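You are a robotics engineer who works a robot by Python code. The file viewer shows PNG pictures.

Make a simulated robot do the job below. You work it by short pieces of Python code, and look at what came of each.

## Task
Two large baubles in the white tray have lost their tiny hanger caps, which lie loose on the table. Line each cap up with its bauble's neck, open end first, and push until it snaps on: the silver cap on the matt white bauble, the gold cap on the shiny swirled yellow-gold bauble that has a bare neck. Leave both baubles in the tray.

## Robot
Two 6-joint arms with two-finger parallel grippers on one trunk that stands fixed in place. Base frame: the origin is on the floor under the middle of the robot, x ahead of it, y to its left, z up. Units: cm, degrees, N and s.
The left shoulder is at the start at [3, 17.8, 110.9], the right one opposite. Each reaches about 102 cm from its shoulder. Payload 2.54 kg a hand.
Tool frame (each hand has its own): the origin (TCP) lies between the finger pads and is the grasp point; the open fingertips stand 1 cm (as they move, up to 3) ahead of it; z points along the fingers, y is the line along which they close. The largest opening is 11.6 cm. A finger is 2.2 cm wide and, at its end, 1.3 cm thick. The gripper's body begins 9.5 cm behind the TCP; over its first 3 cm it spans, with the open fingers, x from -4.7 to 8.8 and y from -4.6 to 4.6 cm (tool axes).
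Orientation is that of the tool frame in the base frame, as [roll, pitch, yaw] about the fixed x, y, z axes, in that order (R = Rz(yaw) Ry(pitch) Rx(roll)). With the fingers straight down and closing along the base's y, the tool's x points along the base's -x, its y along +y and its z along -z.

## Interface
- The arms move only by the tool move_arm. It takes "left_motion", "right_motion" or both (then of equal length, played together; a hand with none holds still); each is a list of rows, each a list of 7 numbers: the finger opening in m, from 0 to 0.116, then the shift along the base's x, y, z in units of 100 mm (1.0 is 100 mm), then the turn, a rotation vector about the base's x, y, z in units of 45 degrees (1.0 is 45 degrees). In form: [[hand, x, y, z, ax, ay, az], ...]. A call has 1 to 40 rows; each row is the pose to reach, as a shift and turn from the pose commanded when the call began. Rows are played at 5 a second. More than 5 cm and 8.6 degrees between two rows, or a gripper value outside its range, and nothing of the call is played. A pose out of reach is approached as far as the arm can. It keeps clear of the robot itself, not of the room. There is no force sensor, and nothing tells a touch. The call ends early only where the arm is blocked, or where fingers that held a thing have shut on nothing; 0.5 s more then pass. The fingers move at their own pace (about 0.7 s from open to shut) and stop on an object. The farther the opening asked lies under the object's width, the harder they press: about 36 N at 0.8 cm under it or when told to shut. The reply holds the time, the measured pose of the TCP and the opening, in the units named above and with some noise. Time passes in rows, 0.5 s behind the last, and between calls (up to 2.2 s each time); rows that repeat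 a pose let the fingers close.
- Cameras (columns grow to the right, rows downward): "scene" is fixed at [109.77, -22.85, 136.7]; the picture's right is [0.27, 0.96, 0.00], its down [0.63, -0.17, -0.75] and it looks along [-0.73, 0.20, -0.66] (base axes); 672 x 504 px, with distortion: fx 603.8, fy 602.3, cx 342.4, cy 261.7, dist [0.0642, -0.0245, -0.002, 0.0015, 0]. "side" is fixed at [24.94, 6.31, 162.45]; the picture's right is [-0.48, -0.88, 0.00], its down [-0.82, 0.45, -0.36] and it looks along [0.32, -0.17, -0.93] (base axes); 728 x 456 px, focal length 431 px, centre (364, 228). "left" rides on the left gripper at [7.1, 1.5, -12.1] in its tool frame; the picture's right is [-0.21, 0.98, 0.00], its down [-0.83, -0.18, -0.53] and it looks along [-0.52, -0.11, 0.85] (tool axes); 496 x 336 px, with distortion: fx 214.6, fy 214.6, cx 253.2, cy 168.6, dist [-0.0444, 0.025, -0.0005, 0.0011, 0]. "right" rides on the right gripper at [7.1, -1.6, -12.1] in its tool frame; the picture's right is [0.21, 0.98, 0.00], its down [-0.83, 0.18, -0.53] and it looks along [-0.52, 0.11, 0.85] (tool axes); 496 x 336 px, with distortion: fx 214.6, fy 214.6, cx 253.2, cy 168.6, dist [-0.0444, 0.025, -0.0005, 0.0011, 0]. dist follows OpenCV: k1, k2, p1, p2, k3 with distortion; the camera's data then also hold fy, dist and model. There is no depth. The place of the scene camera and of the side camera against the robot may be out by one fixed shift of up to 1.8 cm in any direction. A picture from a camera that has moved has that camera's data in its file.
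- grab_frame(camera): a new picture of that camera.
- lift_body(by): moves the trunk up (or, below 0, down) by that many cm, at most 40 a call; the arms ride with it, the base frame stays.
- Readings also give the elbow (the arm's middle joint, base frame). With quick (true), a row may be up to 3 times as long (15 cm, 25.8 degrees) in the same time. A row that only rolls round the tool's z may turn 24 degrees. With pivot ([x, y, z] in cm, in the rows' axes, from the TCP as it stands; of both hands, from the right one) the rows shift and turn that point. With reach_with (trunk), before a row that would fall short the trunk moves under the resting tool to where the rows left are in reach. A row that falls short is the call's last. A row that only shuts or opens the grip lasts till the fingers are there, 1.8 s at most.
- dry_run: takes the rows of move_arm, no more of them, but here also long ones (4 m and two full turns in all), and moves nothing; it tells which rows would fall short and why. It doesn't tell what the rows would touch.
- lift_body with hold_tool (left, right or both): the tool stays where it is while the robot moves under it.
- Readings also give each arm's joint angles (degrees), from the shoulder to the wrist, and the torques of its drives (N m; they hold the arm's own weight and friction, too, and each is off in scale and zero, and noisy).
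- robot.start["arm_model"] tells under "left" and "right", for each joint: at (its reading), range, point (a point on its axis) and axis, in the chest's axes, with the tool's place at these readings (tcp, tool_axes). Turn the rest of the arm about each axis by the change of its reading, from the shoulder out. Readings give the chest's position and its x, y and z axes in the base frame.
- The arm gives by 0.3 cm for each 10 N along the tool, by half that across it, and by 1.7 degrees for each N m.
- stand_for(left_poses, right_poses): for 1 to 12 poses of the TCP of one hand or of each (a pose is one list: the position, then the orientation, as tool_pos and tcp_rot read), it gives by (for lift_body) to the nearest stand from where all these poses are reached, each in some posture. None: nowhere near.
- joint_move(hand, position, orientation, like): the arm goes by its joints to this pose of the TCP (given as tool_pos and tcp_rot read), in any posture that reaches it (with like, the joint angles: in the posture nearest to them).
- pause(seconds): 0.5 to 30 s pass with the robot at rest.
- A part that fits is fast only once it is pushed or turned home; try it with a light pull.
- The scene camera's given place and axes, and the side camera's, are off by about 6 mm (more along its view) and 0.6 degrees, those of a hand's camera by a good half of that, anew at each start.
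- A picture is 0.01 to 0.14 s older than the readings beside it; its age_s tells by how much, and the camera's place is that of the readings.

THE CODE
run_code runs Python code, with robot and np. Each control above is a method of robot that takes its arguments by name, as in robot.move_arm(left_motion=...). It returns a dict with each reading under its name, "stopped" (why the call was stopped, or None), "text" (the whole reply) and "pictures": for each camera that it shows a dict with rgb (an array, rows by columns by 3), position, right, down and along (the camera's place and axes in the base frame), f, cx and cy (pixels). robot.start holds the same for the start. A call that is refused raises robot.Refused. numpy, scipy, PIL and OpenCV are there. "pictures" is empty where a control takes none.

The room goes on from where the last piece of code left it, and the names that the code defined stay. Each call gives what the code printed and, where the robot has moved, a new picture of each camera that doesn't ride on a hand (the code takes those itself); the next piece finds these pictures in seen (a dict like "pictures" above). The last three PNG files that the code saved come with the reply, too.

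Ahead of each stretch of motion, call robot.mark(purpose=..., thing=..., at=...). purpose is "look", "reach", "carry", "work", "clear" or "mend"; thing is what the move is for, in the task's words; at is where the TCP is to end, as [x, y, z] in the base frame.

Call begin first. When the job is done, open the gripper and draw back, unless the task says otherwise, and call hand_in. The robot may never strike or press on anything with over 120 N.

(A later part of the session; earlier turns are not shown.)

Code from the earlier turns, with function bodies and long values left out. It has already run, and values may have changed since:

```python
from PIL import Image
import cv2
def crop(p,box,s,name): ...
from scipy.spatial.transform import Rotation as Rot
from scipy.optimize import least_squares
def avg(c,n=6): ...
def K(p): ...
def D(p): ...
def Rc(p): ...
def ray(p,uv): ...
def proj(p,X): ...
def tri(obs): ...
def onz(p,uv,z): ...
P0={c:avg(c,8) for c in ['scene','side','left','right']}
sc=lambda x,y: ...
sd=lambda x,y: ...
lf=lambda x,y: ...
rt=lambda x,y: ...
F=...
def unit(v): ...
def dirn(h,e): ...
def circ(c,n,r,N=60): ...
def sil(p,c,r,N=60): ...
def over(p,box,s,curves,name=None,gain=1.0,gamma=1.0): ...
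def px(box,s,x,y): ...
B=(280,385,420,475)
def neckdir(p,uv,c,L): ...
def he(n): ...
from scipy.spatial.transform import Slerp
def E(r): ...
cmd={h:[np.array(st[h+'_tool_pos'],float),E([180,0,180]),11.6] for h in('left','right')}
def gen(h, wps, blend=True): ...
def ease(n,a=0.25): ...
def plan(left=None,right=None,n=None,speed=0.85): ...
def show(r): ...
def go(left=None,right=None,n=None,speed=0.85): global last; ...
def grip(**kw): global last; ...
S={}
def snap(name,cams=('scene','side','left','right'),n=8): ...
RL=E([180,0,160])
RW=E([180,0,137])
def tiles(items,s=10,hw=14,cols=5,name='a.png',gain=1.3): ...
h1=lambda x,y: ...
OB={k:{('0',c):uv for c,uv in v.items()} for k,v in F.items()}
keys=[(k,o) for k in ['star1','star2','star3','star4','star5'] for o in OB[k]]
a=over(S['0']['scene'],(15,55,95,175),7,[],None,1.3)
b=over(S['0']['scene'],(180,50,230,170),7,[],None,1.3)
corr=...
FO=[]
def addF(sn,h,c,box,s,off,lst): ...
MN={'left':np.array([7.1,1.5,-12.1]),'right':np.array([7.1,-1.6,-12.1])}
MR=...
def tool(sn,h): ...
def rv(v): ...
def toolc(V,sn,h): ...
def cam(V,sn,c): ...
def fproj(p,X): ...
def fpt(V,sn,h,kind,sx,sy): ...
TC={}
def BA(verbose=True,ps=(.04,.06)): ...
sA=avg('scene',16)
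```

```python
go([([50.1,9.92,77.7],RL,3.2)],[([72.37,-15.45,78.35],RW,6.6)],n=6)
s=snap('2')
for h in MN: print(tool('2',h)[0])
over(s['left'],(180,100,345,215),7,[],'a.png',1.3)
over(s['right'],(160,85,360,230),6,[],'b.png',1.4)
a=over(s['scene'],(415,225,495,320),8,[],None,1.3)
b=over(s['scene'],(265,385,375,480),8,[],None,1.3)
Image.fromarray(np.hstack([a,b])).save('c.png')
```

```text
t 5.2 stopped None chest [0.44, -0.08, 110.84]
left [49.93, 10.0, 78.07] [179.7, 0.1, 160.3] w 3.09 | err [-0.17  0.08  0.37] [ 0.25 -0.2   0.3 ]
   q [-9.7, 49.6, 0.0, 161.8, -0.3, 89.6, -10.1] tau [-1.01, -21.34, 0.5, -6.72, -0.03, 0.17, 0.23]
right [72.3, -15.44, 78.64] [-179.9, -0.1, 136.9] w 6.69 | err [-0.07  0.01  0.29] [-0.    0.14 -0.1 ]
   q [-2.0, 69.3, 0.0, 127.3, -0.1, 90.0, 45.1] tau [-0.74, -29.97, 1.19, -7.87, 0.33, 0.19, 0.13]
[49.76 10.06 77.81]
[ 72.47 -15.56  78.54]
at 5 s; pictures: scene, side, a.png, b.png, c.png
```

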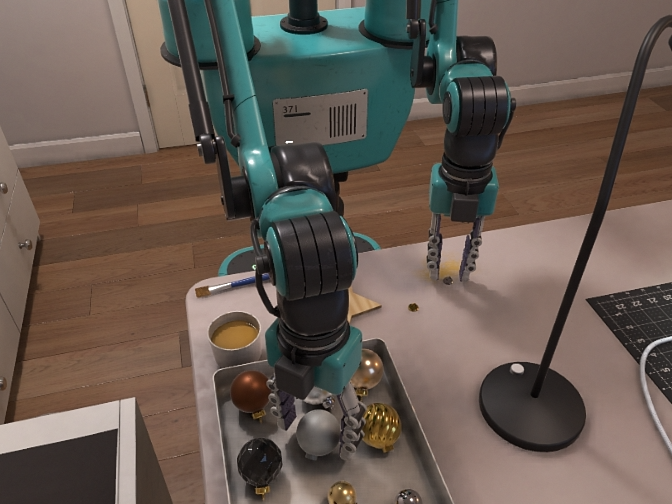

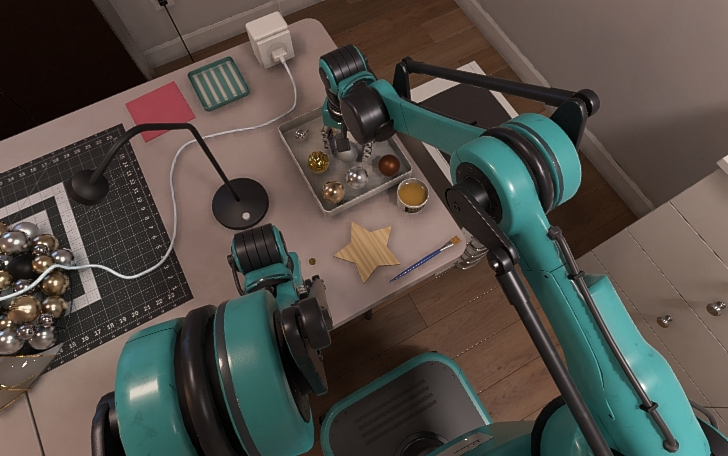

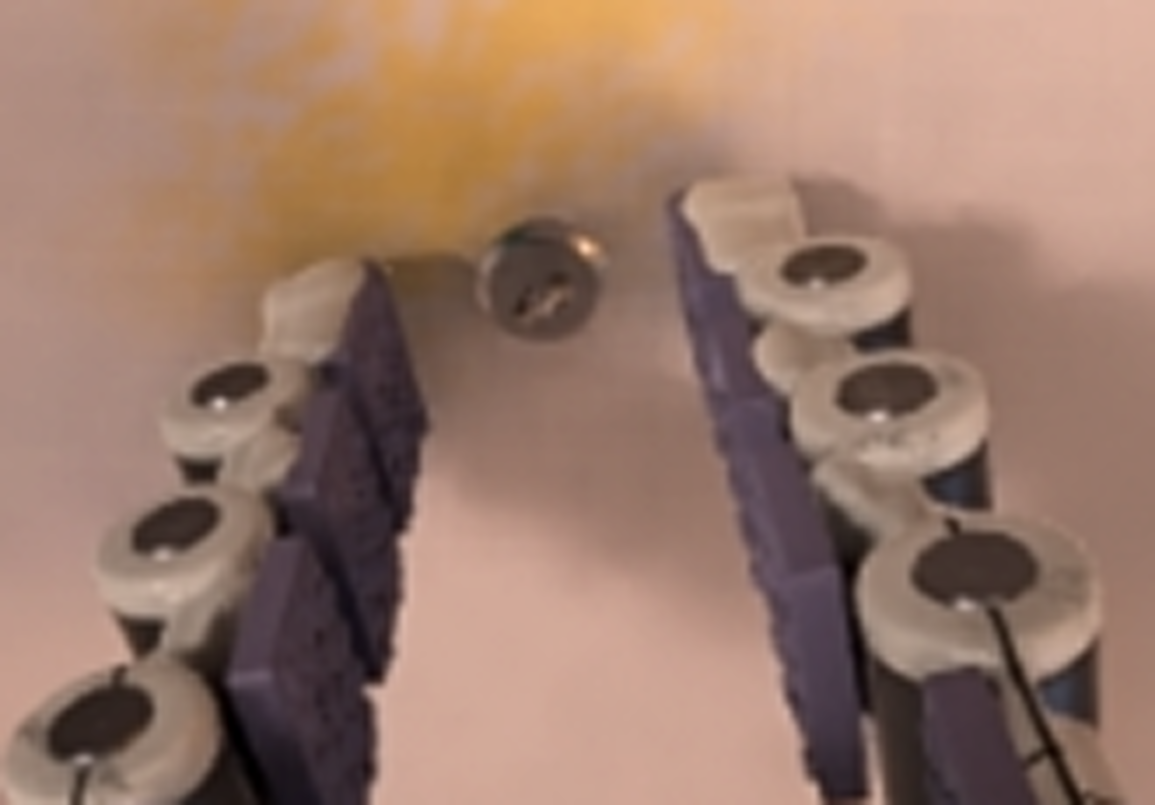

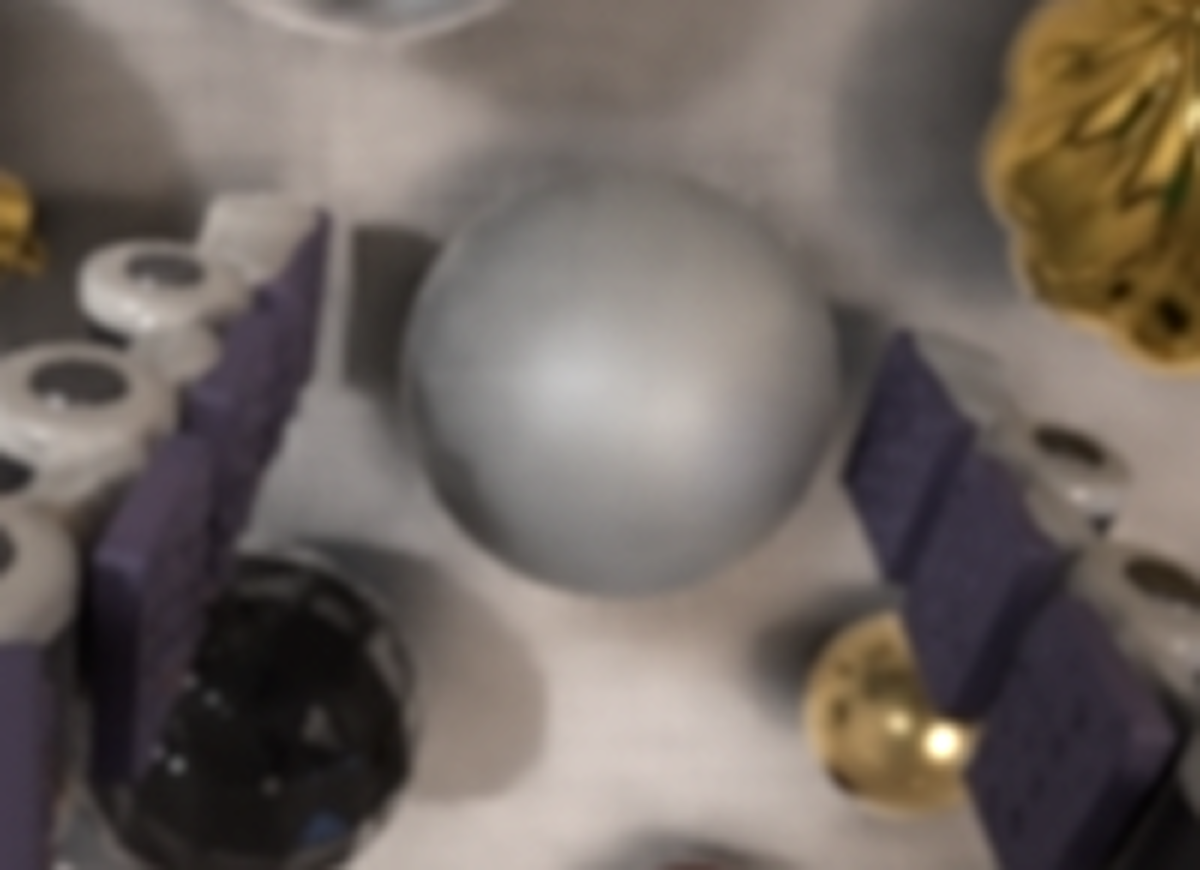

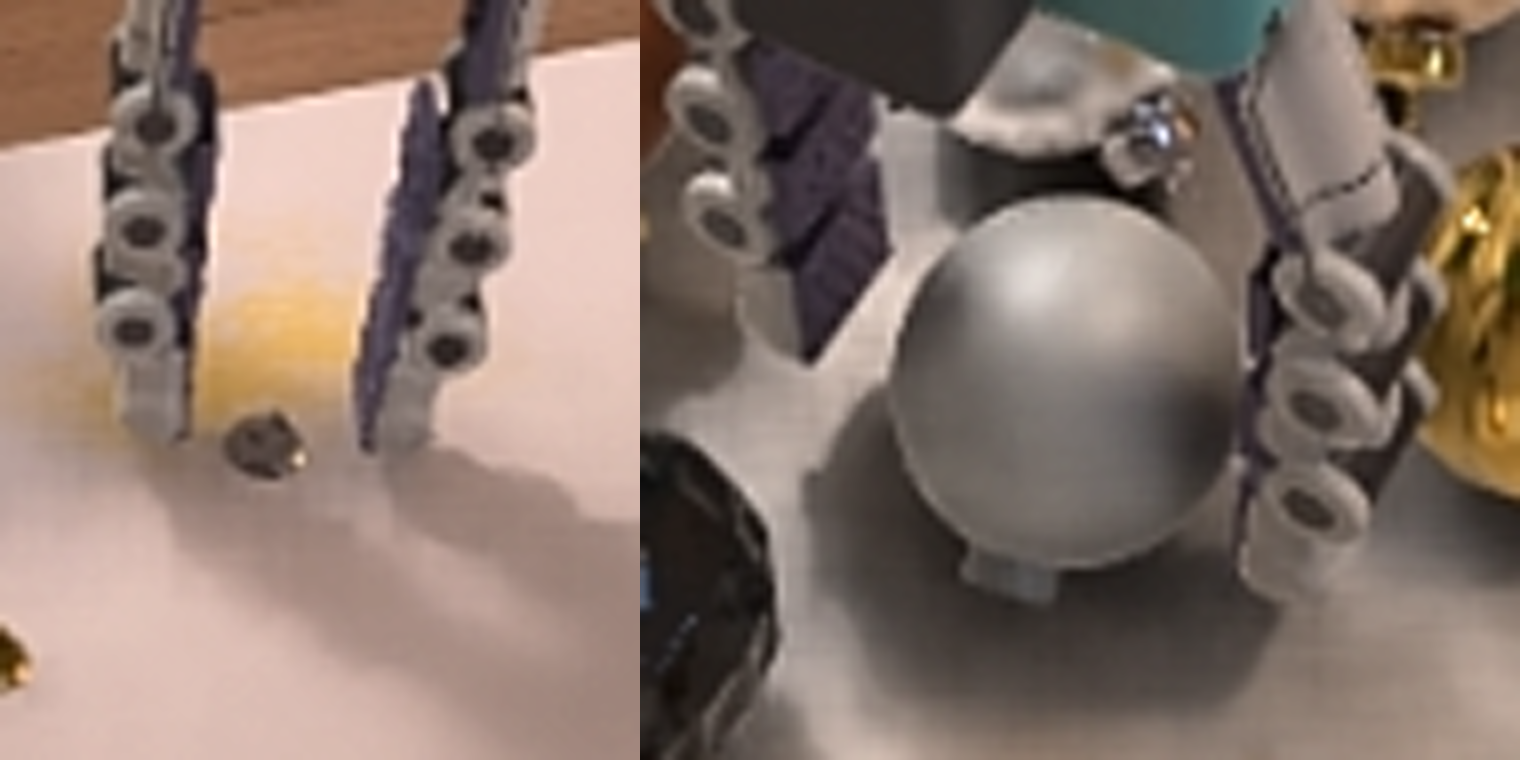

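```python
def copyF(src,dst,h):
    for f in list(FO):
        if f[0]==src and f[1]==h and f[2]==h: FO.append((dst,)+f[1:])
copyF('1','2','left');copyF('1','2','right')
addF('2','left','scene',(415,225),8,(0,0),[(0,-1,-1,189,438),(0,-1,1,361,452),(1,-1,-1,133,331),(2,-1,-1,144,229),(3,-1,-1,153,126),(1,-1,1,447,349),(2,-1,1,470,246),(3,-1,1,493,142)])
addF('2','right','scene',(265,385),8,(640,0),[(0,-1,-1,810,366),(0,1,-1,893,251),(1,-1,-1,722,229),(2,-1,-1,707,121),(1,-1,1,1310,511),(2,-1,1,1317,408),(3,-1,1,1324,300)])
OB['silver cap'][('2','left')]=px((180,100),7,541,280)
OB['white'][('2','right')]=px((160,85),6,620,381)
V=BA(False)
for k in V:
    if k[0] in('fing','cam') or k[1] in('silver cap','gold cap','white','star1'):print(k,V[k])
for h,k in(('left','silver cap'),('right','white')):
    t,R=toolc(V,'2',h);print(h,t,'obj in tool',R.T@(V[('pt',k)]-t))
def ortho(p,x0,x1,y0,y1,z,res=.04):
    xs=np.arange(x0,x1,res);ys=np.arange(y0,y1,res);X,Y=np.meshgrid(xs,ys,indexing='ij')
    uv=fproj(p,np.c_[X.ravel(),Y.ravel(),np.full(X.size,z)]).reshape(X.shape+(2,)).astype(np.float32)
    return cv2.remap(p['rgb'],uv[...,0],uv[...,1],cv2.INTER_CUBIC)
def yel(a):
    a=a.astype(float);y=np.log(a[...,0]+a[...,1]+1)-np.log(a[...,2]+1)
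    y=cv2.GaussianBlur(y,(0,0),3)-cv2.GaussianBlur(y,(0,0),14);y-=y.mean();return y/y.std()
for a,b in[(('0','scene'),('1','left')),(('0','scene'),('2','left')),(('1','left'),('2','left')),(('0','scene'),('0','side'))]:
    zs=np.arange(73.2,74.8,.04)
    n=[(yel(ortho(cam(V,*a),43,48.3,8,14.5,z))*yel(ortho(cam(V,*b),43,48.3,8,14.5,z))).mean() for z in zs]
    print(a,b,zs[np.argmax(n)],max(n))
c=V[('pt','silver cap')]
ims=[]
for o in[('2','left'),('1','left'),('2','scene')]:
    p=cam(V,*o);u=np.round(fproj(p,c)[0]).astype(int);bx=(u[0]-13,u[1]-13,u[0]+13,u[1]+13)
    ims.append(np.vstack([over(p,bx,18,[],None,1.5),over(p,bx,18,[circ(c+[0,0,.17],[0,0,1],.72),circ(c-[0,0,.17],[0,0,1],.76)],None,1.5)]))
Image.fromarray(np.hstack(ims)).save('a.png')
```

```text
rms 0.2817166695366521
  big ('btip', ('0', 'left'), array([ 0.03, -1.06]))
  big ('pink2', ('0', 'left'), array([0.81, 0.91]))
  big (('1', 'right', 'right'), (0, -1, 1), array([-1.07,  0.4 ]))
  big (('0', 'right', 'right'), (0, 1, -1), array([-0.65,  0.76]))
  big (('0', 'right', 'right'), (0, -1, -1), array([-0.55,  1.54]))
  big (('0', 'left', 'scene'), (0, -1, 1), array([-0.98, -0.87]))
  big (('2', 'right', 'right'), (0, -1, 1), array([-0.99,  0.42]))
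('cam', 'scene') [-0.05 -0.24  0.04  0.32 -0.17  0.44]
('cam', 'side') [ 0.23  0.26 -0.18 -0.34  0.32 -0.15]
('cam', 'left') [ 0.08 -0.2  -0.42 -0.1   0.39  0.24]
('cam', 'right') [-0.65 -0.34  0.36 -0.11  0.2   0.18]
('pt', 'gold cap') [53.94  3.04 73.96]
('pt', 'silver cap') [49.9  10.02 73.96]
('pt', 'white') [ 72.44 -15.32  76.86]
('pt', 'star1') [52.74 -1.4  74.4 ]
('fing', '1', 'left') [1.61 2.76 0.01]
('fing', '1', 'right') [ 3.42  2.47 -0.01]
('fing', '0', 'left') [5.86 0.77 0.01]
('fing', '0', 'right') [ 5.85  0.77 -0.01]
('fing', '2', 'left') [1.61 2.76 0.01]
('fing', '2', 'right') [ 3.42  2.47 -0.01]
left [49.81 10.02 77.81] obj in tool [-0.08  0.01  3.85]
right [ 72.35 -15.47  78.58] obj in tool [0.03 0.17 1.72]
('0', 'scene') ('1', 'left') 74.00000000000013 0.9288639513233796
('0', 'scene') ('2', 'left') 73.96000000000012 0.9082969972259028
('1', 'left') ('2', 'left') 73.28000000000002 0.9928727756186142
('0', 'scene') ('0', 'side') 73.96000000000012 0.9719721779946281
at 5 s; pictures: a.png
```

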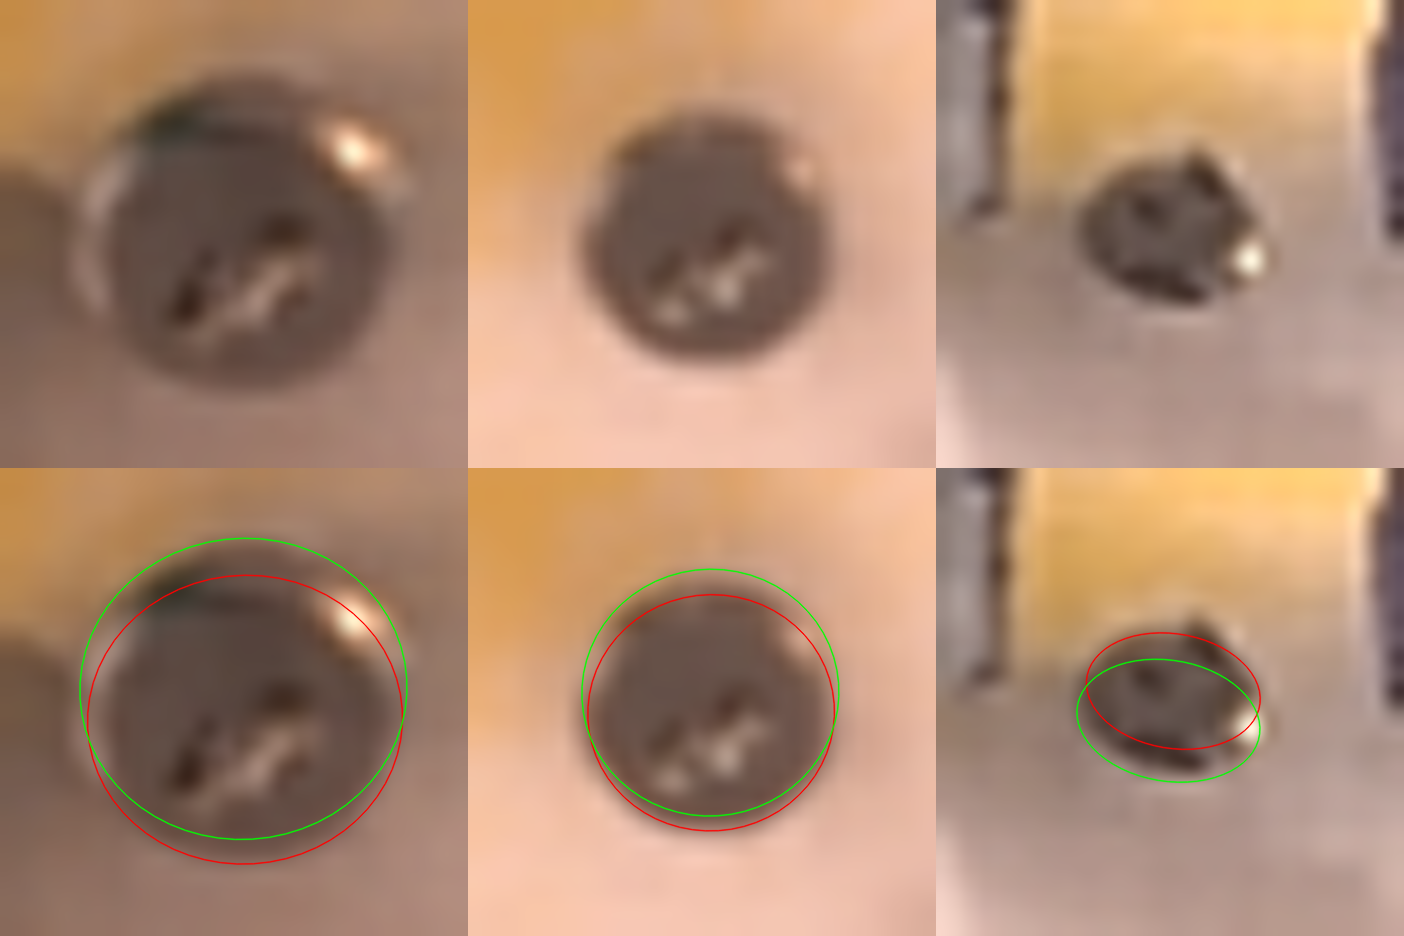

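```python
go([([50.19,9.89,76.48],RL,2.4)],[([72.47,-15.34,78.28],RW,5.6)],n=4)
s=snap('3')
def track(pa,pb,box):
    a=cv2.cvtColor(pa['rgb'],cv2.COLOR_RGB2GRAY).astype(np.float32);b=cv2.cvtColor(pb['rgb'],cv2.COLOR_RGB2GRAY).astype(np.float32)
    k=8;m=16
    T=cv2.resize(a[box[1]:box[3],box[0]:box[2]],None,fx=k,fy=k,interpolation=cv2.INTER_CUBIC)
    I=cv2.resize(b[box[1]-m:box[3]+m,box[0]-m:box[2]+m],None,fx=k,fy=k,interpolation=cv2.INTER_CUBIC)
    r=cv2.matchTemplate(I,T,cv2.TM_CCOEFF_NORMED);_,mx,_,l=cv2.minMaxLoc(r);return np.array(l)/k-m,mx
t,R=toolc(V,'2','left');pc=cam(V,'2','scene')
for kind in(2,3):
  for sy in(-1,1):
    X=t+R@fpt(V,'2','left',kind,-1,sy);u=np.round(fproj(pc,X)[0]).astype(int)
    print(track(S['2']['scene'],s['scene'],(u[0]-5,u[1]-5,u[0]+6,u[1]+6)),fproj(pc,X+[.09,-.03,-1.22])-fproj(pc,X))
over(s['left'],(180,100,345,215),7,[],'a.png',1.3)
over(s['scene'],(415,225,495,320),10,[],'b.png',1.3);
```

```text
t 6.8 stopped None chest [0.4, -0.09, 110.84]
left [50.07, 9.77, 76.93] [179.8, 0.1, 160.3] w 2.48 | err [-0.12 -0.12  0.45] [ 0.15 -0.16  0.3 ]
   q [-9.7, 51.5, 0.0, 162.9, -0.2, 89.7, -10.1] tau [-1.08, -20.13, 0.71, -4.78, -0.14, 0.49, 0.19]
right [72.38, -15.32, 78.58] [-179.9, -0.2, 136.9] w 5.5 | err [-0.09  0.02  0.3 ] [ 0.06  0.21 -0.1 ]
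   q [-2.1, 69.7, 0.0, 127.0, 0.0, 90.1, 45.2] tau [0.33, -30.85, 0.85, -7.49, 0.37, 0.26, 0.14]
(array([1.12, 5.88]), 0.9600284695625305) [[-0.85  6.84]]
(array([-3.88,  5.75]), 0.9771440625190735) [[-1.2   6.86]]
(array([1.  , 6.12]), 0.9486039280891418) [[-0.88  7.08]]
(array([-3.75,  6.  ]), 0.9692609310150146) [[-1.26  7.1 ]]
at 7 s; pictures: scene, side, a.png, b.png
```

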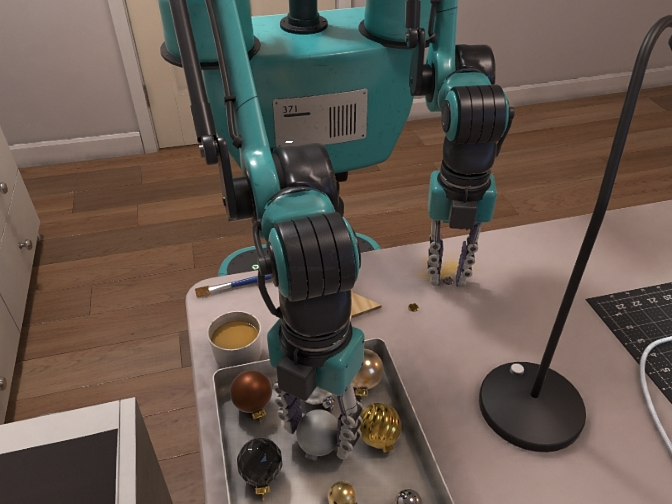

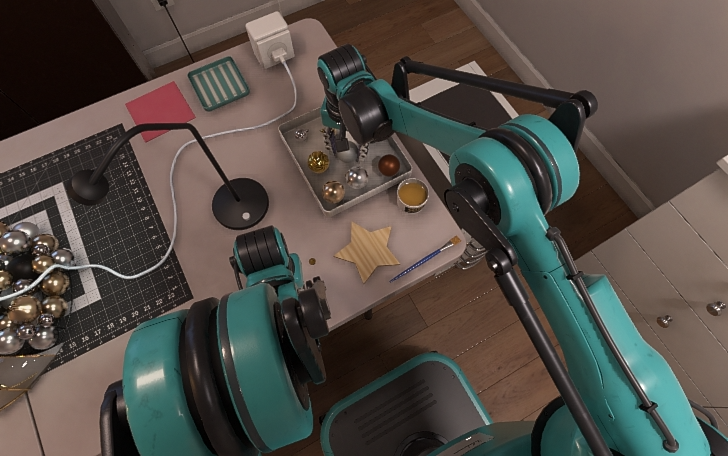

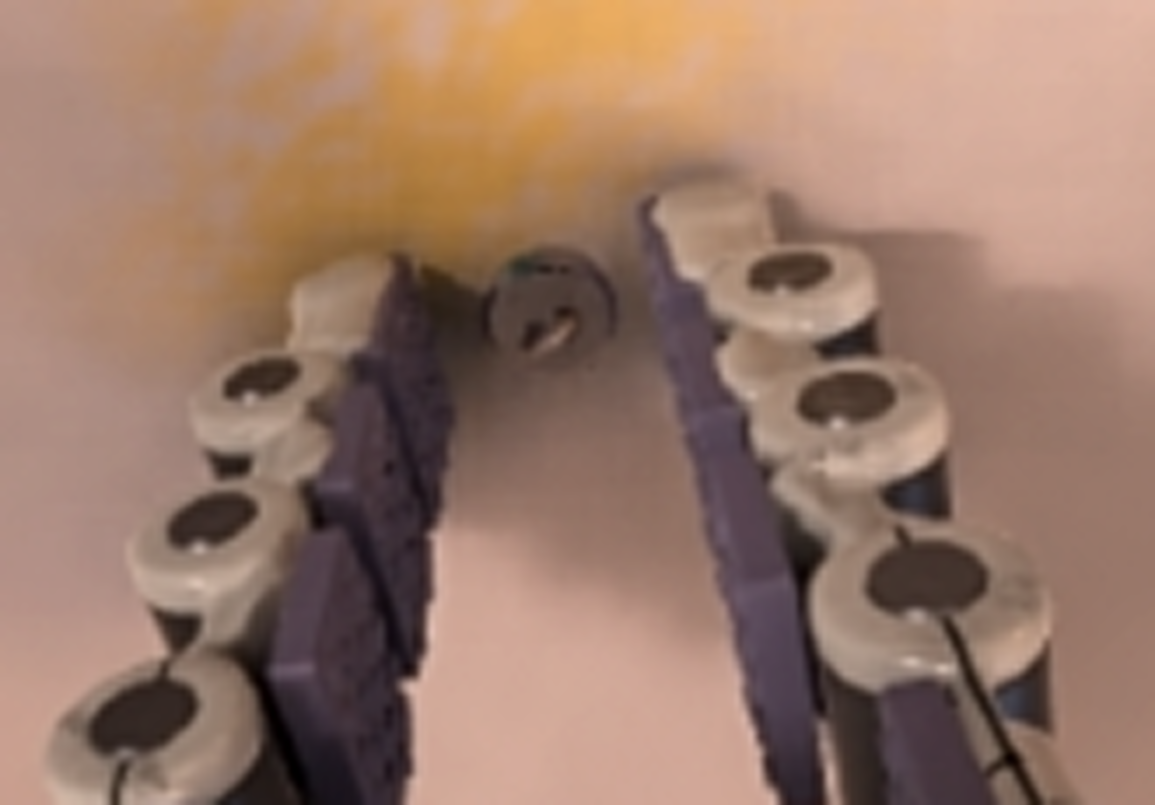

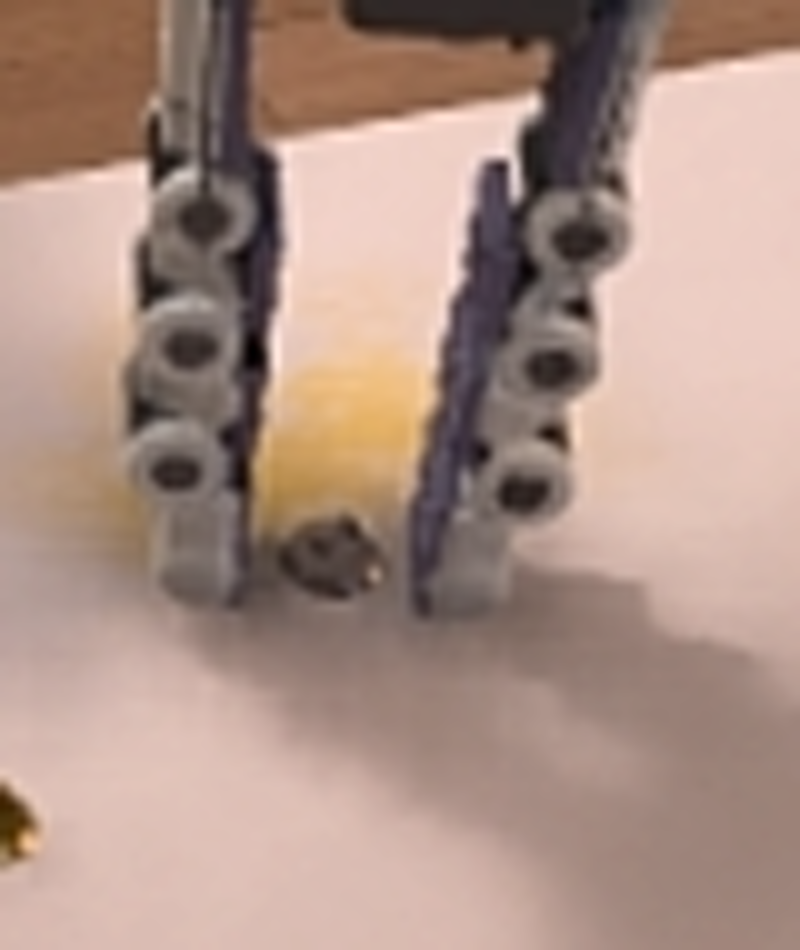

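```python
grip(left=0.7,right=4.45)
s=snap('4')
over(s['left'],(200,110,320,190),9,[],'a.png',1.5)
over(s['right'],(160,85,360,230),5,[],'b.png',1.4)
a=over(s['scene'],(415,225,495,320),8,[],None,1.3)
b=over(s['scene'],(265,385,375,480),8,[],None,1.3)
Image.fromarray(np.hstack([a,b])).save('c.png')
```

```text
t 8.1 stopped None chest [0.36, -0.09, 110.84]
left [49.9, 9.99, 76.92] [-180.0, 0.0, 160.2] w 1.44 | err [-0.29  0.1   0.44] [-0.   0.   0.2]
   q [-9.6, 51.6, 0.0, 162.9, 0.0, 89.8, -10.2] tau [-1.11, -19.51, 0.61, -5.76, -0.11, -0.25, 0.17]
right [72.39, -15.37, 78.6] [180.0, 0.1, 136.9] w 4.99 | err [-0.08 -0.03  0.32] [-0.07 -0.07 -0.1 ]
   q [-2.1, 69.5, 0.0, 127.3, -0.1, 89.7, 45.2] tau [-0.84, -29.67, 1.22, -7.95, 0.35, 0.37, 0.1]
at 8 s; pictures: scene, side, a.png, b.png, c.png
```

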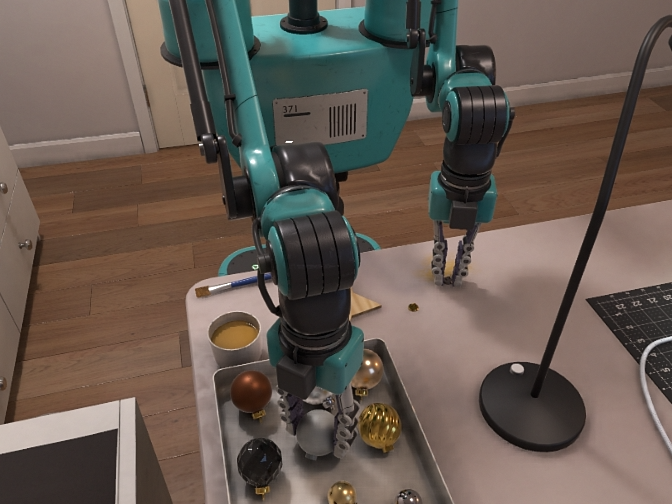

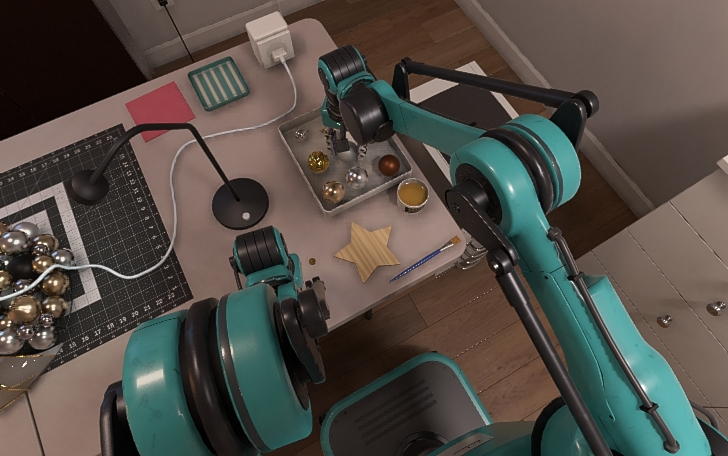

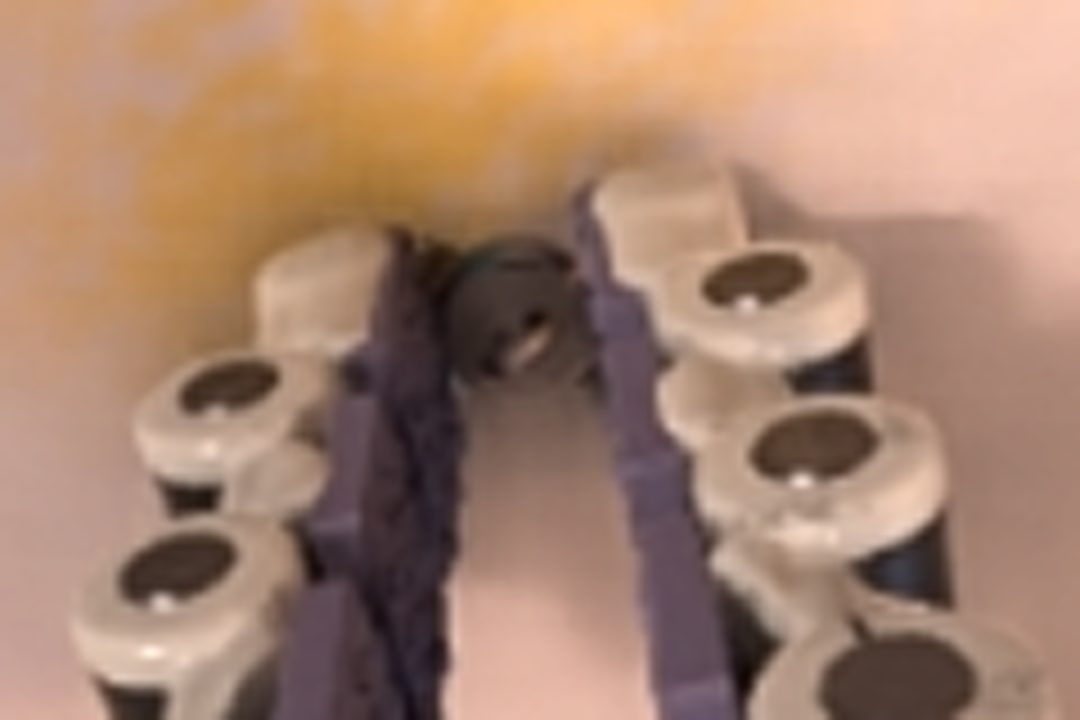

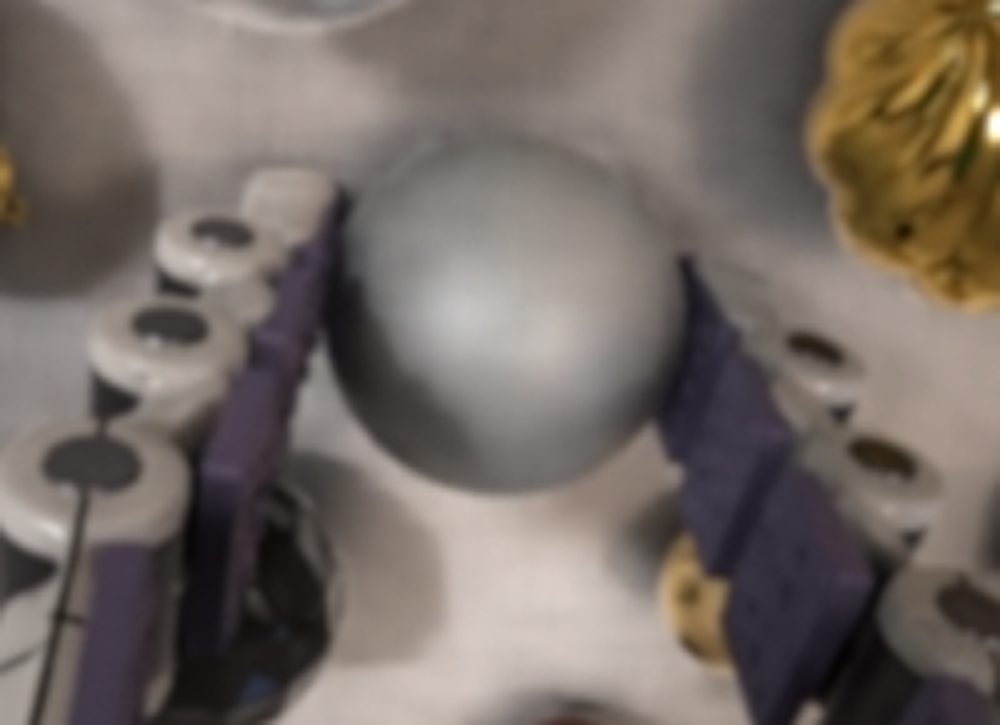

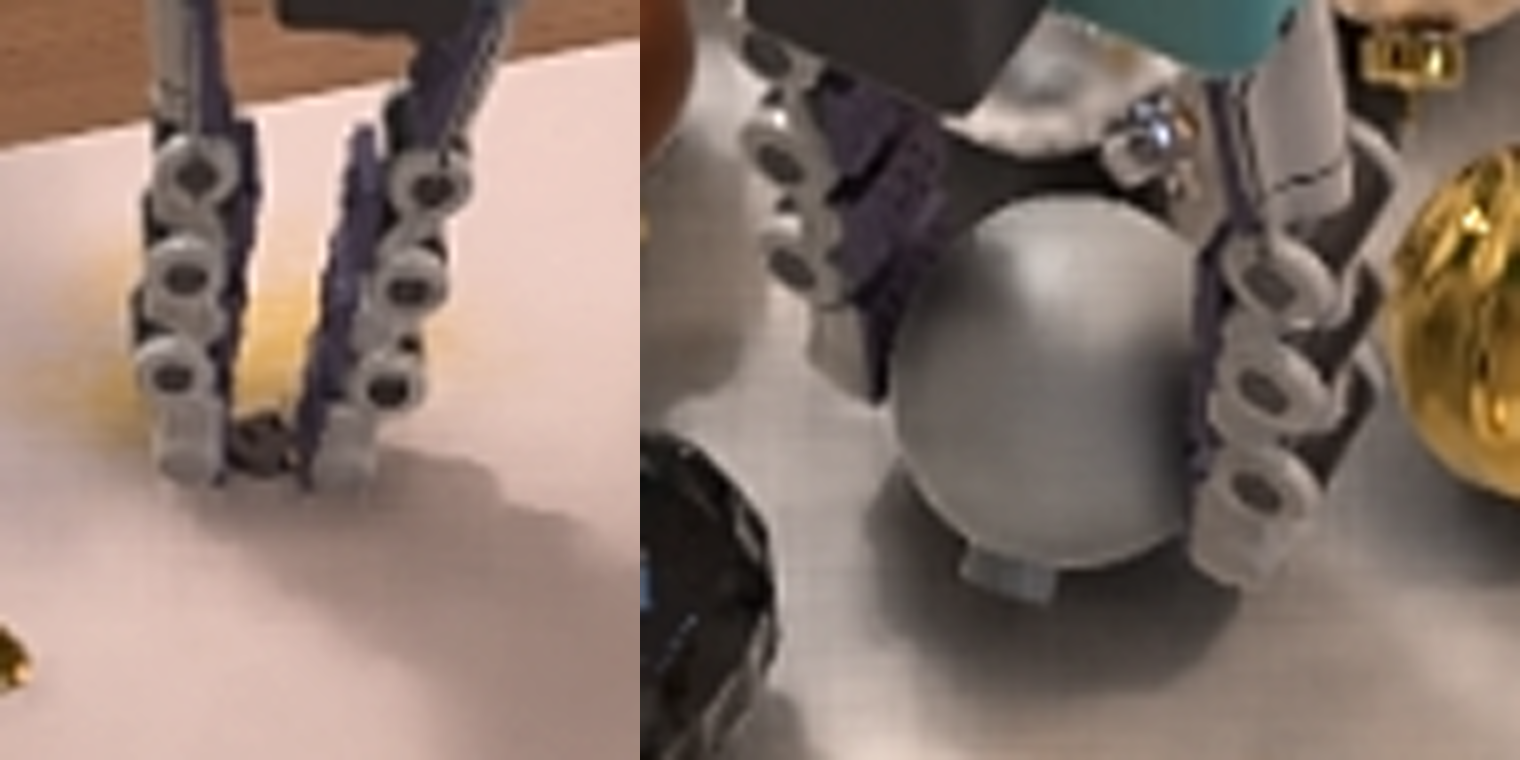

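```python
pc=cam(V,'4','scene');cw=V[('pt','white')]
uvn=px((265,385),8,1004-640,596)
for Lg in(2.95,3.0,3.05,3.1):
    ns,h=neckdir(pc,uvn,cw,Lg);print(Lg,h,[he(n) for n in ns])
nw=dirn(-37,-42)
over(pc,(285,400,355,470),12,[sil(pc,cw,2.5),circ(cw+nw*3.05,nw,.65),circ(cw+nw*2.41,nw,.65)],'a.png',1.4)
C=np.array([60,-8,100.]);cdir=unit(pc['position']-C)
N=unit([-.3,.52,.8]);N=unit(N-cdir*(N@cdir));print(N,cdir)
RLm=Rot.from_matrix(np.c_[-cdir,np.cross(-N,-cdir),-N]);print(RLm.as_euler('xyz',degrees=True))
def wrist(h,pos,R):
    w=np.array(pos)-24.5*R.apply([0,0,1]);sh=np.array([3,17.8 if h=='left' else -17.8]);psi=np.arctan2(*(w[:2]-sh)[::-1])
    M=Rot.from_euler('z',-psi)*R*(Rot.from_euler('y',-90,degrees=True)*E([180,0,180])).inv()
    return w,M.as_euler('XYX',degrees=True)
def minrot(a,b):
    v=np.cross(a,b);return Rot.from_rotvec(unit(v)*np.arctan2(np.linalg.norm(v),a@b))
print(wrist('right',*cmd['right'][:2]),wrist('left',C+N*10.7,RLm))
for ph in range(-60,61,20):
    Rm=Rot.from_rotvec(N*np.radians(ph))*minrot(nw,N)*RW
    print(ph,Rm.apply([0,0,1]),round(np.degrees((Rm*RW.inv()).magnitude())),wrist('right',C-Rm.apply([0,0,1.65]),Rm))
```

```text
2.95 2.9676234670891932 [array([-33.7, -28.7]), array([-33.7, -28.7])]
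3.0 2.9676234670891932 [array([-31.8, -20.5]), array([-35.9, -37. ])]
3.05 2.9676234670891932 [array([-30.8, -15.6]), array([-37.4, -41.7])]
3.1 2.9676234670891932 [array([-30.2, -12.2]), array([-38.6, -45.1])]
[-0.38  0.54  0.75] [ 0.79 -0.24  0.57]
[-155.52   34.49  163.41]
(array([ 72.47, -15.34, 102.78]), array([-0.  , 90.  , 45.03])) (array([ 46.78,  11.16, 126.4 ]), array([-32.72,  63.06,  23.72]))
-60 [0.44 0.57 0.7 ] 167 (array([ 48.6 , -22.83,  81.73]), array([ 138.8 ,   68.22, -164.86]))
-40 [0.38 0.76 0.53] 166 (array([ 50.09, -27.79,  86.07]), array([ 123.05,   77.65, -143.18]))
-20 [0.25 0.9  0.36] 166 (array([ 53.56, -31.5 ,  90.5 ]), array([ 111.29,   89.86, -126.97]))
0 [0.05 0.98 0.21] 166 (array([ 58.61, -33.53,  94.5 ]), array([ 102.43,  102.39, -114.28]))
20 [-0.18  0.98  0.09] 166 (array([ 64.62, -33.63,  97.58]), array([  95.84,  114.5 , -103.14]))
40 [-0.42  0.91  0.02] 166 (array([ 70.86, -31.78,  99.37]), array([ 91.72, 126.17, -91.94]))
60 [-0.63  0.77  0.01] 167 (array([ 76.58, -28.22,  99.65]), array([ 91.14, 137.41, -78.93]))
at 8 s; pictures: a.png
```

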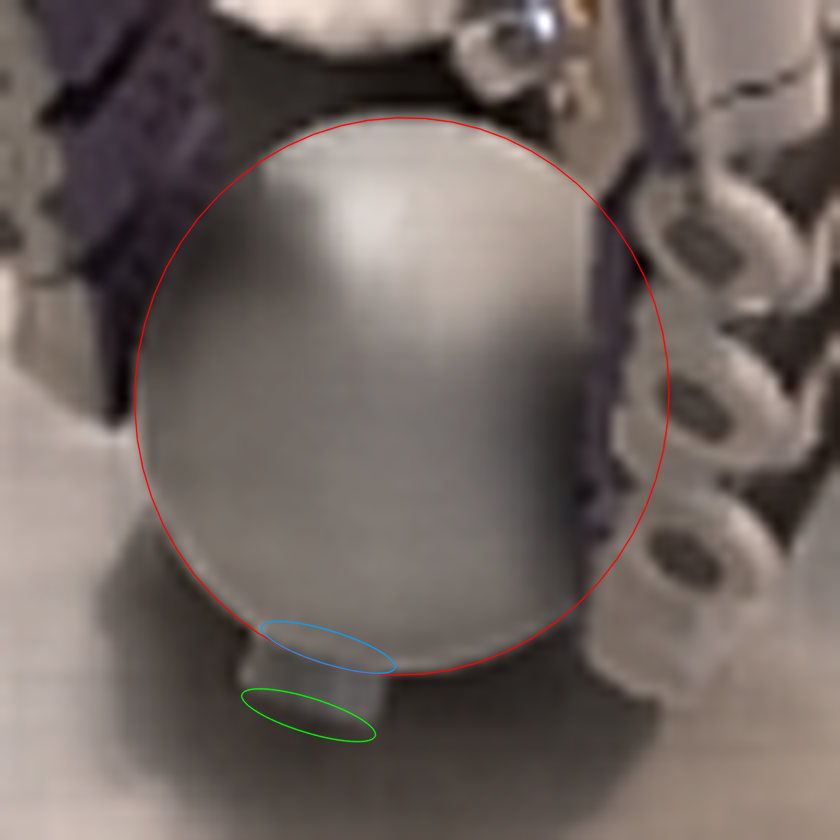

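```python
Rm=Rot.from_rotvec(N*np.radians(-8))*minrot(nw,N)*RW
sl=Slerp([0,1],Rot.concatenate([RW,Rm]));sll=Slerp([0,1],Rot.concatenate([RL,RLm]))
pR=C-Rm.apply([0,0,1.65]);pL=C+N*(3+2.7+4.5)
WR=[([72.4,-15.3,87],RW,4.45),([68,-15,95],sl(.3),4.45),([62.5,-12,99],sl(.7),4.45),(pR,Rm,4.45)]
WL=[([50.2,9.9,86],RL,.7),([51.5,7.5,103],sll(.55),.7),(pL,RLm,.7)]
def handpts():
    pts=[(0,0,z,3.2) for z in(0,-3,-6,-9)]+[(0,0,-12,6),(6,0,-12,3.5),(-4,0,-12,3),(0,0,-17,5),(0,0,-24.5,6.5)]
    return np.array(pts,float)
def check(m):
    hp=handpts();n=len(list(m.values())[0])
    for i in range(n):
        Pp={};qs={}
        for h in cmd:
            row=np.array(m[h+'_motion'][i]) if h+'_motion' in m else np.zeros(7)
            t=cmd[h][0]+row[1:4]*10;R=Rot.from_rotvec(np.radians(row[4:]*45))*cmd[h][1]
            Pp[h]=t+R.apply(hp[:,:3]);qs[h]=wrist(h,t,R)[1]
        d=(np.linalg.norm(Pp['left'][:,None]-Pp['right'][None],axis=2)-hp[:,3][:,None]-hp[:,3][None]).min()
        lamp=np.array([[73.5,11,z] for z in range(77,106,2)]+[[72,13.5,108],[70.5,16.5,112],[69,20,112],[64,27,108]])
        dl=min((np.linalg.norm(Pp[h][:,None]-lamp[None],axis=2)-hp[:,3][:,None]).min() for h in cmd)
        if i%3==0 or i==n-1:print(i,'hands %.1f lamp %.1f lowR %.1f lowL %.1f'%(d,dl,(Pp['right'][:,2]-hp[:,3]).min(),(Pp['left'][:,2]-hp[:,3]).min()),np.round(qs['left']),np.round(qs['right']))
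m=plan(WL,WR,speed=.97);print(len(m['left_motion']));check(m)
print(robot.dry_run(**m)['text'])
```

```text
29
0 hands 17.9 lamp 16.5 lowR 75.4 lowL 73.4 [-0. 90. 10.] [-0. 90. 45.]
3 hands 18.3 lamp 16.1 lowR 80.3 lowL 75.2 [-0. 90. 10.] [ 0. 90. 45.]
6 hands 17.0 lamp 15.4 lowR 85.9 lowL 79.3 [-0. 90. 11.] [ 1. 80. 37.]
9 hands 16.4 lamp 15.0 lowR 89.9 lowL 84.6 [-2. 88. 12.] [ 9. 61. 17.]
12 hands 18.0 lamp 16.1 lowR 92.6 lowL 89.9 [-7. 83. 14.] [ 30.  48. -14.]
15 hands 19.0 lamp 15.9 lowR 93.1 lowL 95.1 [-13.  79.  18.] [ 59.  49. -51.]
18 hands 15.4 lamp 16.1 lowR 90.6 lowL 99.5 [-19.  75.  20.] [ 83.  61. -82.]
21 hands 10.2 lamp 16.4 lowR 88.4 lowL 102.1 [-25.  70.  22.] [  97.   78. -102.]
24 hands 6.4 lamp 16.8 lowR 87.2 lowL 103.7 [-30.  65.  23.] [ 104.   91. -114.]
27 hands 5.1 lamp 17.0 lowR 86.5 lowL 104.4 [-32.  63.  23.] [ 106.   97. -119.]
28 hands 5.0 lamp 17.0 lowR 86.5 lowL 104.5 [-33.  63.  23.] [ 106.   97. -119.]
right hand would fall short: row 20, 21 (row 20: joint 3 at its end (1 is at the shoulder); short by 0.7 cm and 6.0 degrees; another posture of the arm reaches the last pose; with reach_with the robot looks for a place from which the rows are in reach)
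at 8 s; pictures: scene, side
```

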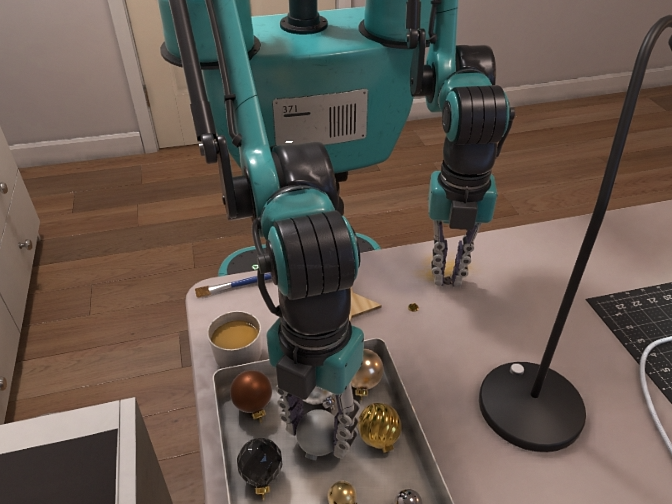

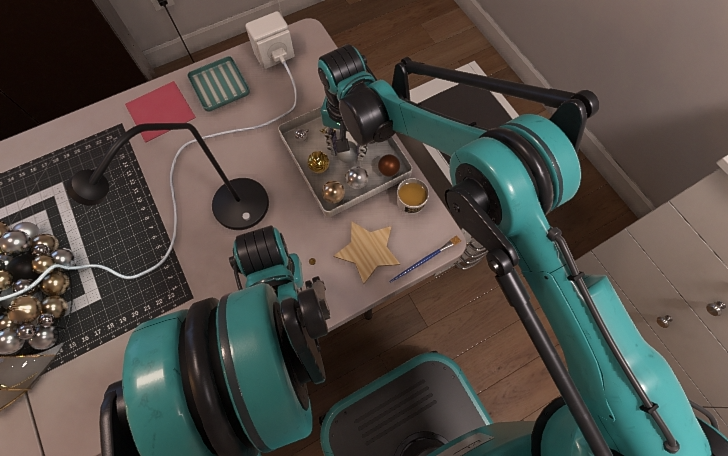

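```python
def arm2(h,w):
    sh=np.array([3,17.8 if h=='left' else -17.8]);r=np.linalg.norm(w[:2]-sh)-10;z=w[2]-110.9;d=np.hypot(r,z);a,b=35.37,32.64
    th=np.arctan2(r,z);return np.degrees([th-np.arccos((a*a+d*d-b*b)/(2*a*d)),th+np.arccos((b*b+d*d-a*a)/(2*b*d))])
def fromwrist(h,w,q):
    sh=np.array([3,17.8 if h=='left' else -17.8]);psi=np.arctan2(*(w[:2]-sh)[::-1])
    R=Rot.from_euler('z',psi)*Rot.from_euler('XYX',q,degrees=True)*(Rot.from_euler('y',-90,degrees=True)*E([180,0,180]))
    return w+24.5*R.apply([0,0,1]),R
def jpath(h,a,b,wd,k=8):
    wa,qa=wrist(h,*a);wb,qb=wrist(h,*b);out=[]
    for u in np.linspace(0,1,k+1)[1:]:
        p,R=fromwrist(h,wa+(wb-wa)*u,qa+(qb-qa)*u)
        out.append((np.array(a[0])+(np.array(b[0])-a[0])*np.array([u,u,1-(1-u)**1.8]),R,wd))
    return out
C=np.array([66,-10,103.]);cdir=unit(pc['position']-C)
N=unit([-.3,.56,.78]);N=unit(N-cdir*(N@cdir));print(N,cdir,fproj(pc,C))
RLm=Rot.from_matrix(np.c_[-cdir,np.cross(-N,-cdir),-N])
Rm=Rot.from_rotvec(N*np.radians(-8))*minrot(nw,N)*RW
sll=Slerp([0,1],Rot.concatenate([RL,RLm]))
pR=C-Rm.apply([0,0,1.65]);pL=C+N*(3+2.7+4.5)
up=np.array([72.4,-15.3,86.5])
WR=[(up,RW,4.45)]+jpath('right',(up,RW),(pR,Rm),4.45)
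WL=[([50.2,9.9,86],RL,.7),([54,6.5,103],sll(.55),.7),(pL,RLm,.7)]
print([np.round(arm2('right',wrist('right',w[0],w[1])[0])) for w in WR])
m=plan(WL,WR,speed=.97);print(len(m['left_motion']));check(m)
print(robot.dry_run(**m)['text'])
```

```text
[-0.37  0.58  0.73] [ 0.78 -0.23  0.58] [[351.87 203.83]]
[array([ 62., 120.]), array([ 60., 117.]), array([ 59., 115.]), array([ 58., 115.]), array([ 59., 117.]), array([ 61., 120.]), array([ 63., 124.]), array([ 66., 129.]), array([ 70., 134.])]
33
0 hands 17.9 lamp 16.6 lowR 75.3 lowL 73.4 [-0. 90. 10.] [-0. 90. 45.]
3 hands 18.2 lamp 16.1 lowR 79.7 lowL 75.0 [-0. 90. 10.] [ 0. 90. 45.]
6 hands 19.0 lamp 15.6 lowR 84.9 lowL 78.4 [-0. 90. 10.] [ 6. 91. 35.]
9 hands 22.1 lamp 14.8 lowR 88.5 lowL 83.3 [-1. 89. 11.] [19. 94. 13.]
12 hands 23.1 lamp 15.1 lowR 91.7 lowL 88.3 [-6. 85. 13.] [ 32.  98. -10.]
15 hands 20.9 lamp 15.0 lowR 94.3 lowL 93.3 [-11.  81.  17.] [ 44. 102. -31.]
18 hands 18.3 lamp 14.2 lowR 96.4 lowL 98.0 [-17.  77.  20.] [ 57. 105. -50.]
21 hands 14.4 lamp 13.6 lowR 96.8 lowL 101.4 [-23.  73.  22.] [ 69. 107. -68.]
24 hands 9.6 lamp 13.3 lowR 94.5 lowL 104.0 [-28.  69.  23.] [ 81. 108. -86.]
27 hands 6.5 lamp 13.6 lowR 93.2 lowL 105.9 [-33.  65.  24.] [  90.  108. -100.]
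30 hands 5.2 lamp 13.9 lowR 92.6 lowL 107.0 [-35.  63.  25.] [  95.  108. -108.]
32 hands 5.0 lamp 14.0 lowR 92.5 lowL 107.2 [-35.  63.  25.] [  96.  108. -109.]
every row is in reach
at 8 s; pictures: scene, side
```

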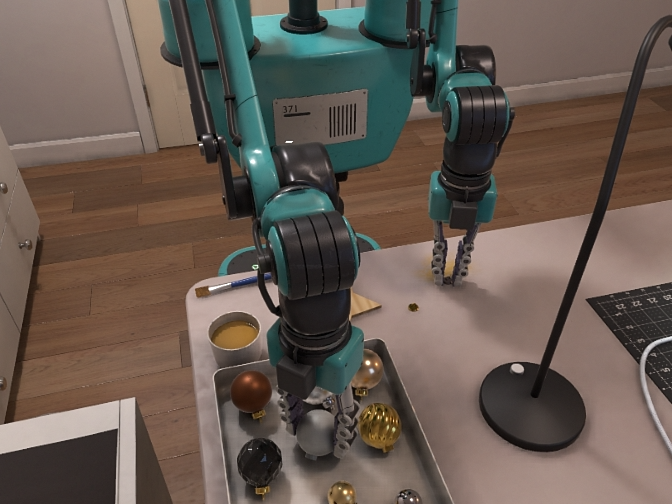

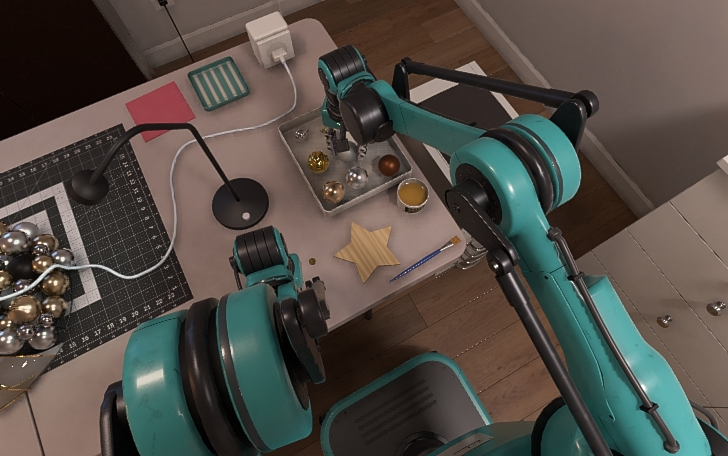

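```python
Rm=Rot.from_rotvec(N*np.radians(-17))*minrot(nw,N)*RW
pR=C-Rm.apply([0,0,1.65])
WR=[(up,RW,4.45)]+jpath('right',(up,RW),(pR,Rm),4.45)
m=plan(WL,WR,speed=.97);d=robot.dry_run(**m)['text'];print(d)
assert d.startswith('every')
robot.mark(purpose='carry',thing='silver cap to the neck of the matt white bauble',at=[float(x) for x in pL])
go(WL,WR,speed=.97)
s=snap('5')
over(s['left'],(190,80,330,190),9,[],'a.png',1.4)
over(s['scene'],(300,120,430,240),9,[],'b.png',1.3)
over(s['right'],(0,0,496,336),2,[],'c.png',1.3);
```

```text
every row is in reach
t 15.5 stopped None chest [0.38, -0.07, 110.91]
left [62.14, -4.2, 110.63] [-153.4, 35.7, 163.6] w 1.44 | err [-0.07 -0.12  0.23] [ 0.2  -0.15  0.1 ]
   q [-8.9, 18.9, 0.0, 118.5, 35.2, 62.6, -25.1] tau [-0.52, -20.19, 0.36, -14.18, 1.04, -0.65, 0.18]
right [66.01, -11.53, 102.9] [-69.5, 62.2, 15.3] w 4.99 | err [0.1  0.1  0.17] [0.13 0.42 0.14]
   q [16.2, 67.8, 0.0, 139.8, 99.6, 103.1, -114.4] tau [-1.04, -29.08, 1.48, -5.74, 2.05, 0.06, 0.15]
at 16 s; pictures: scene, side, a.png, b.png, c.png
```

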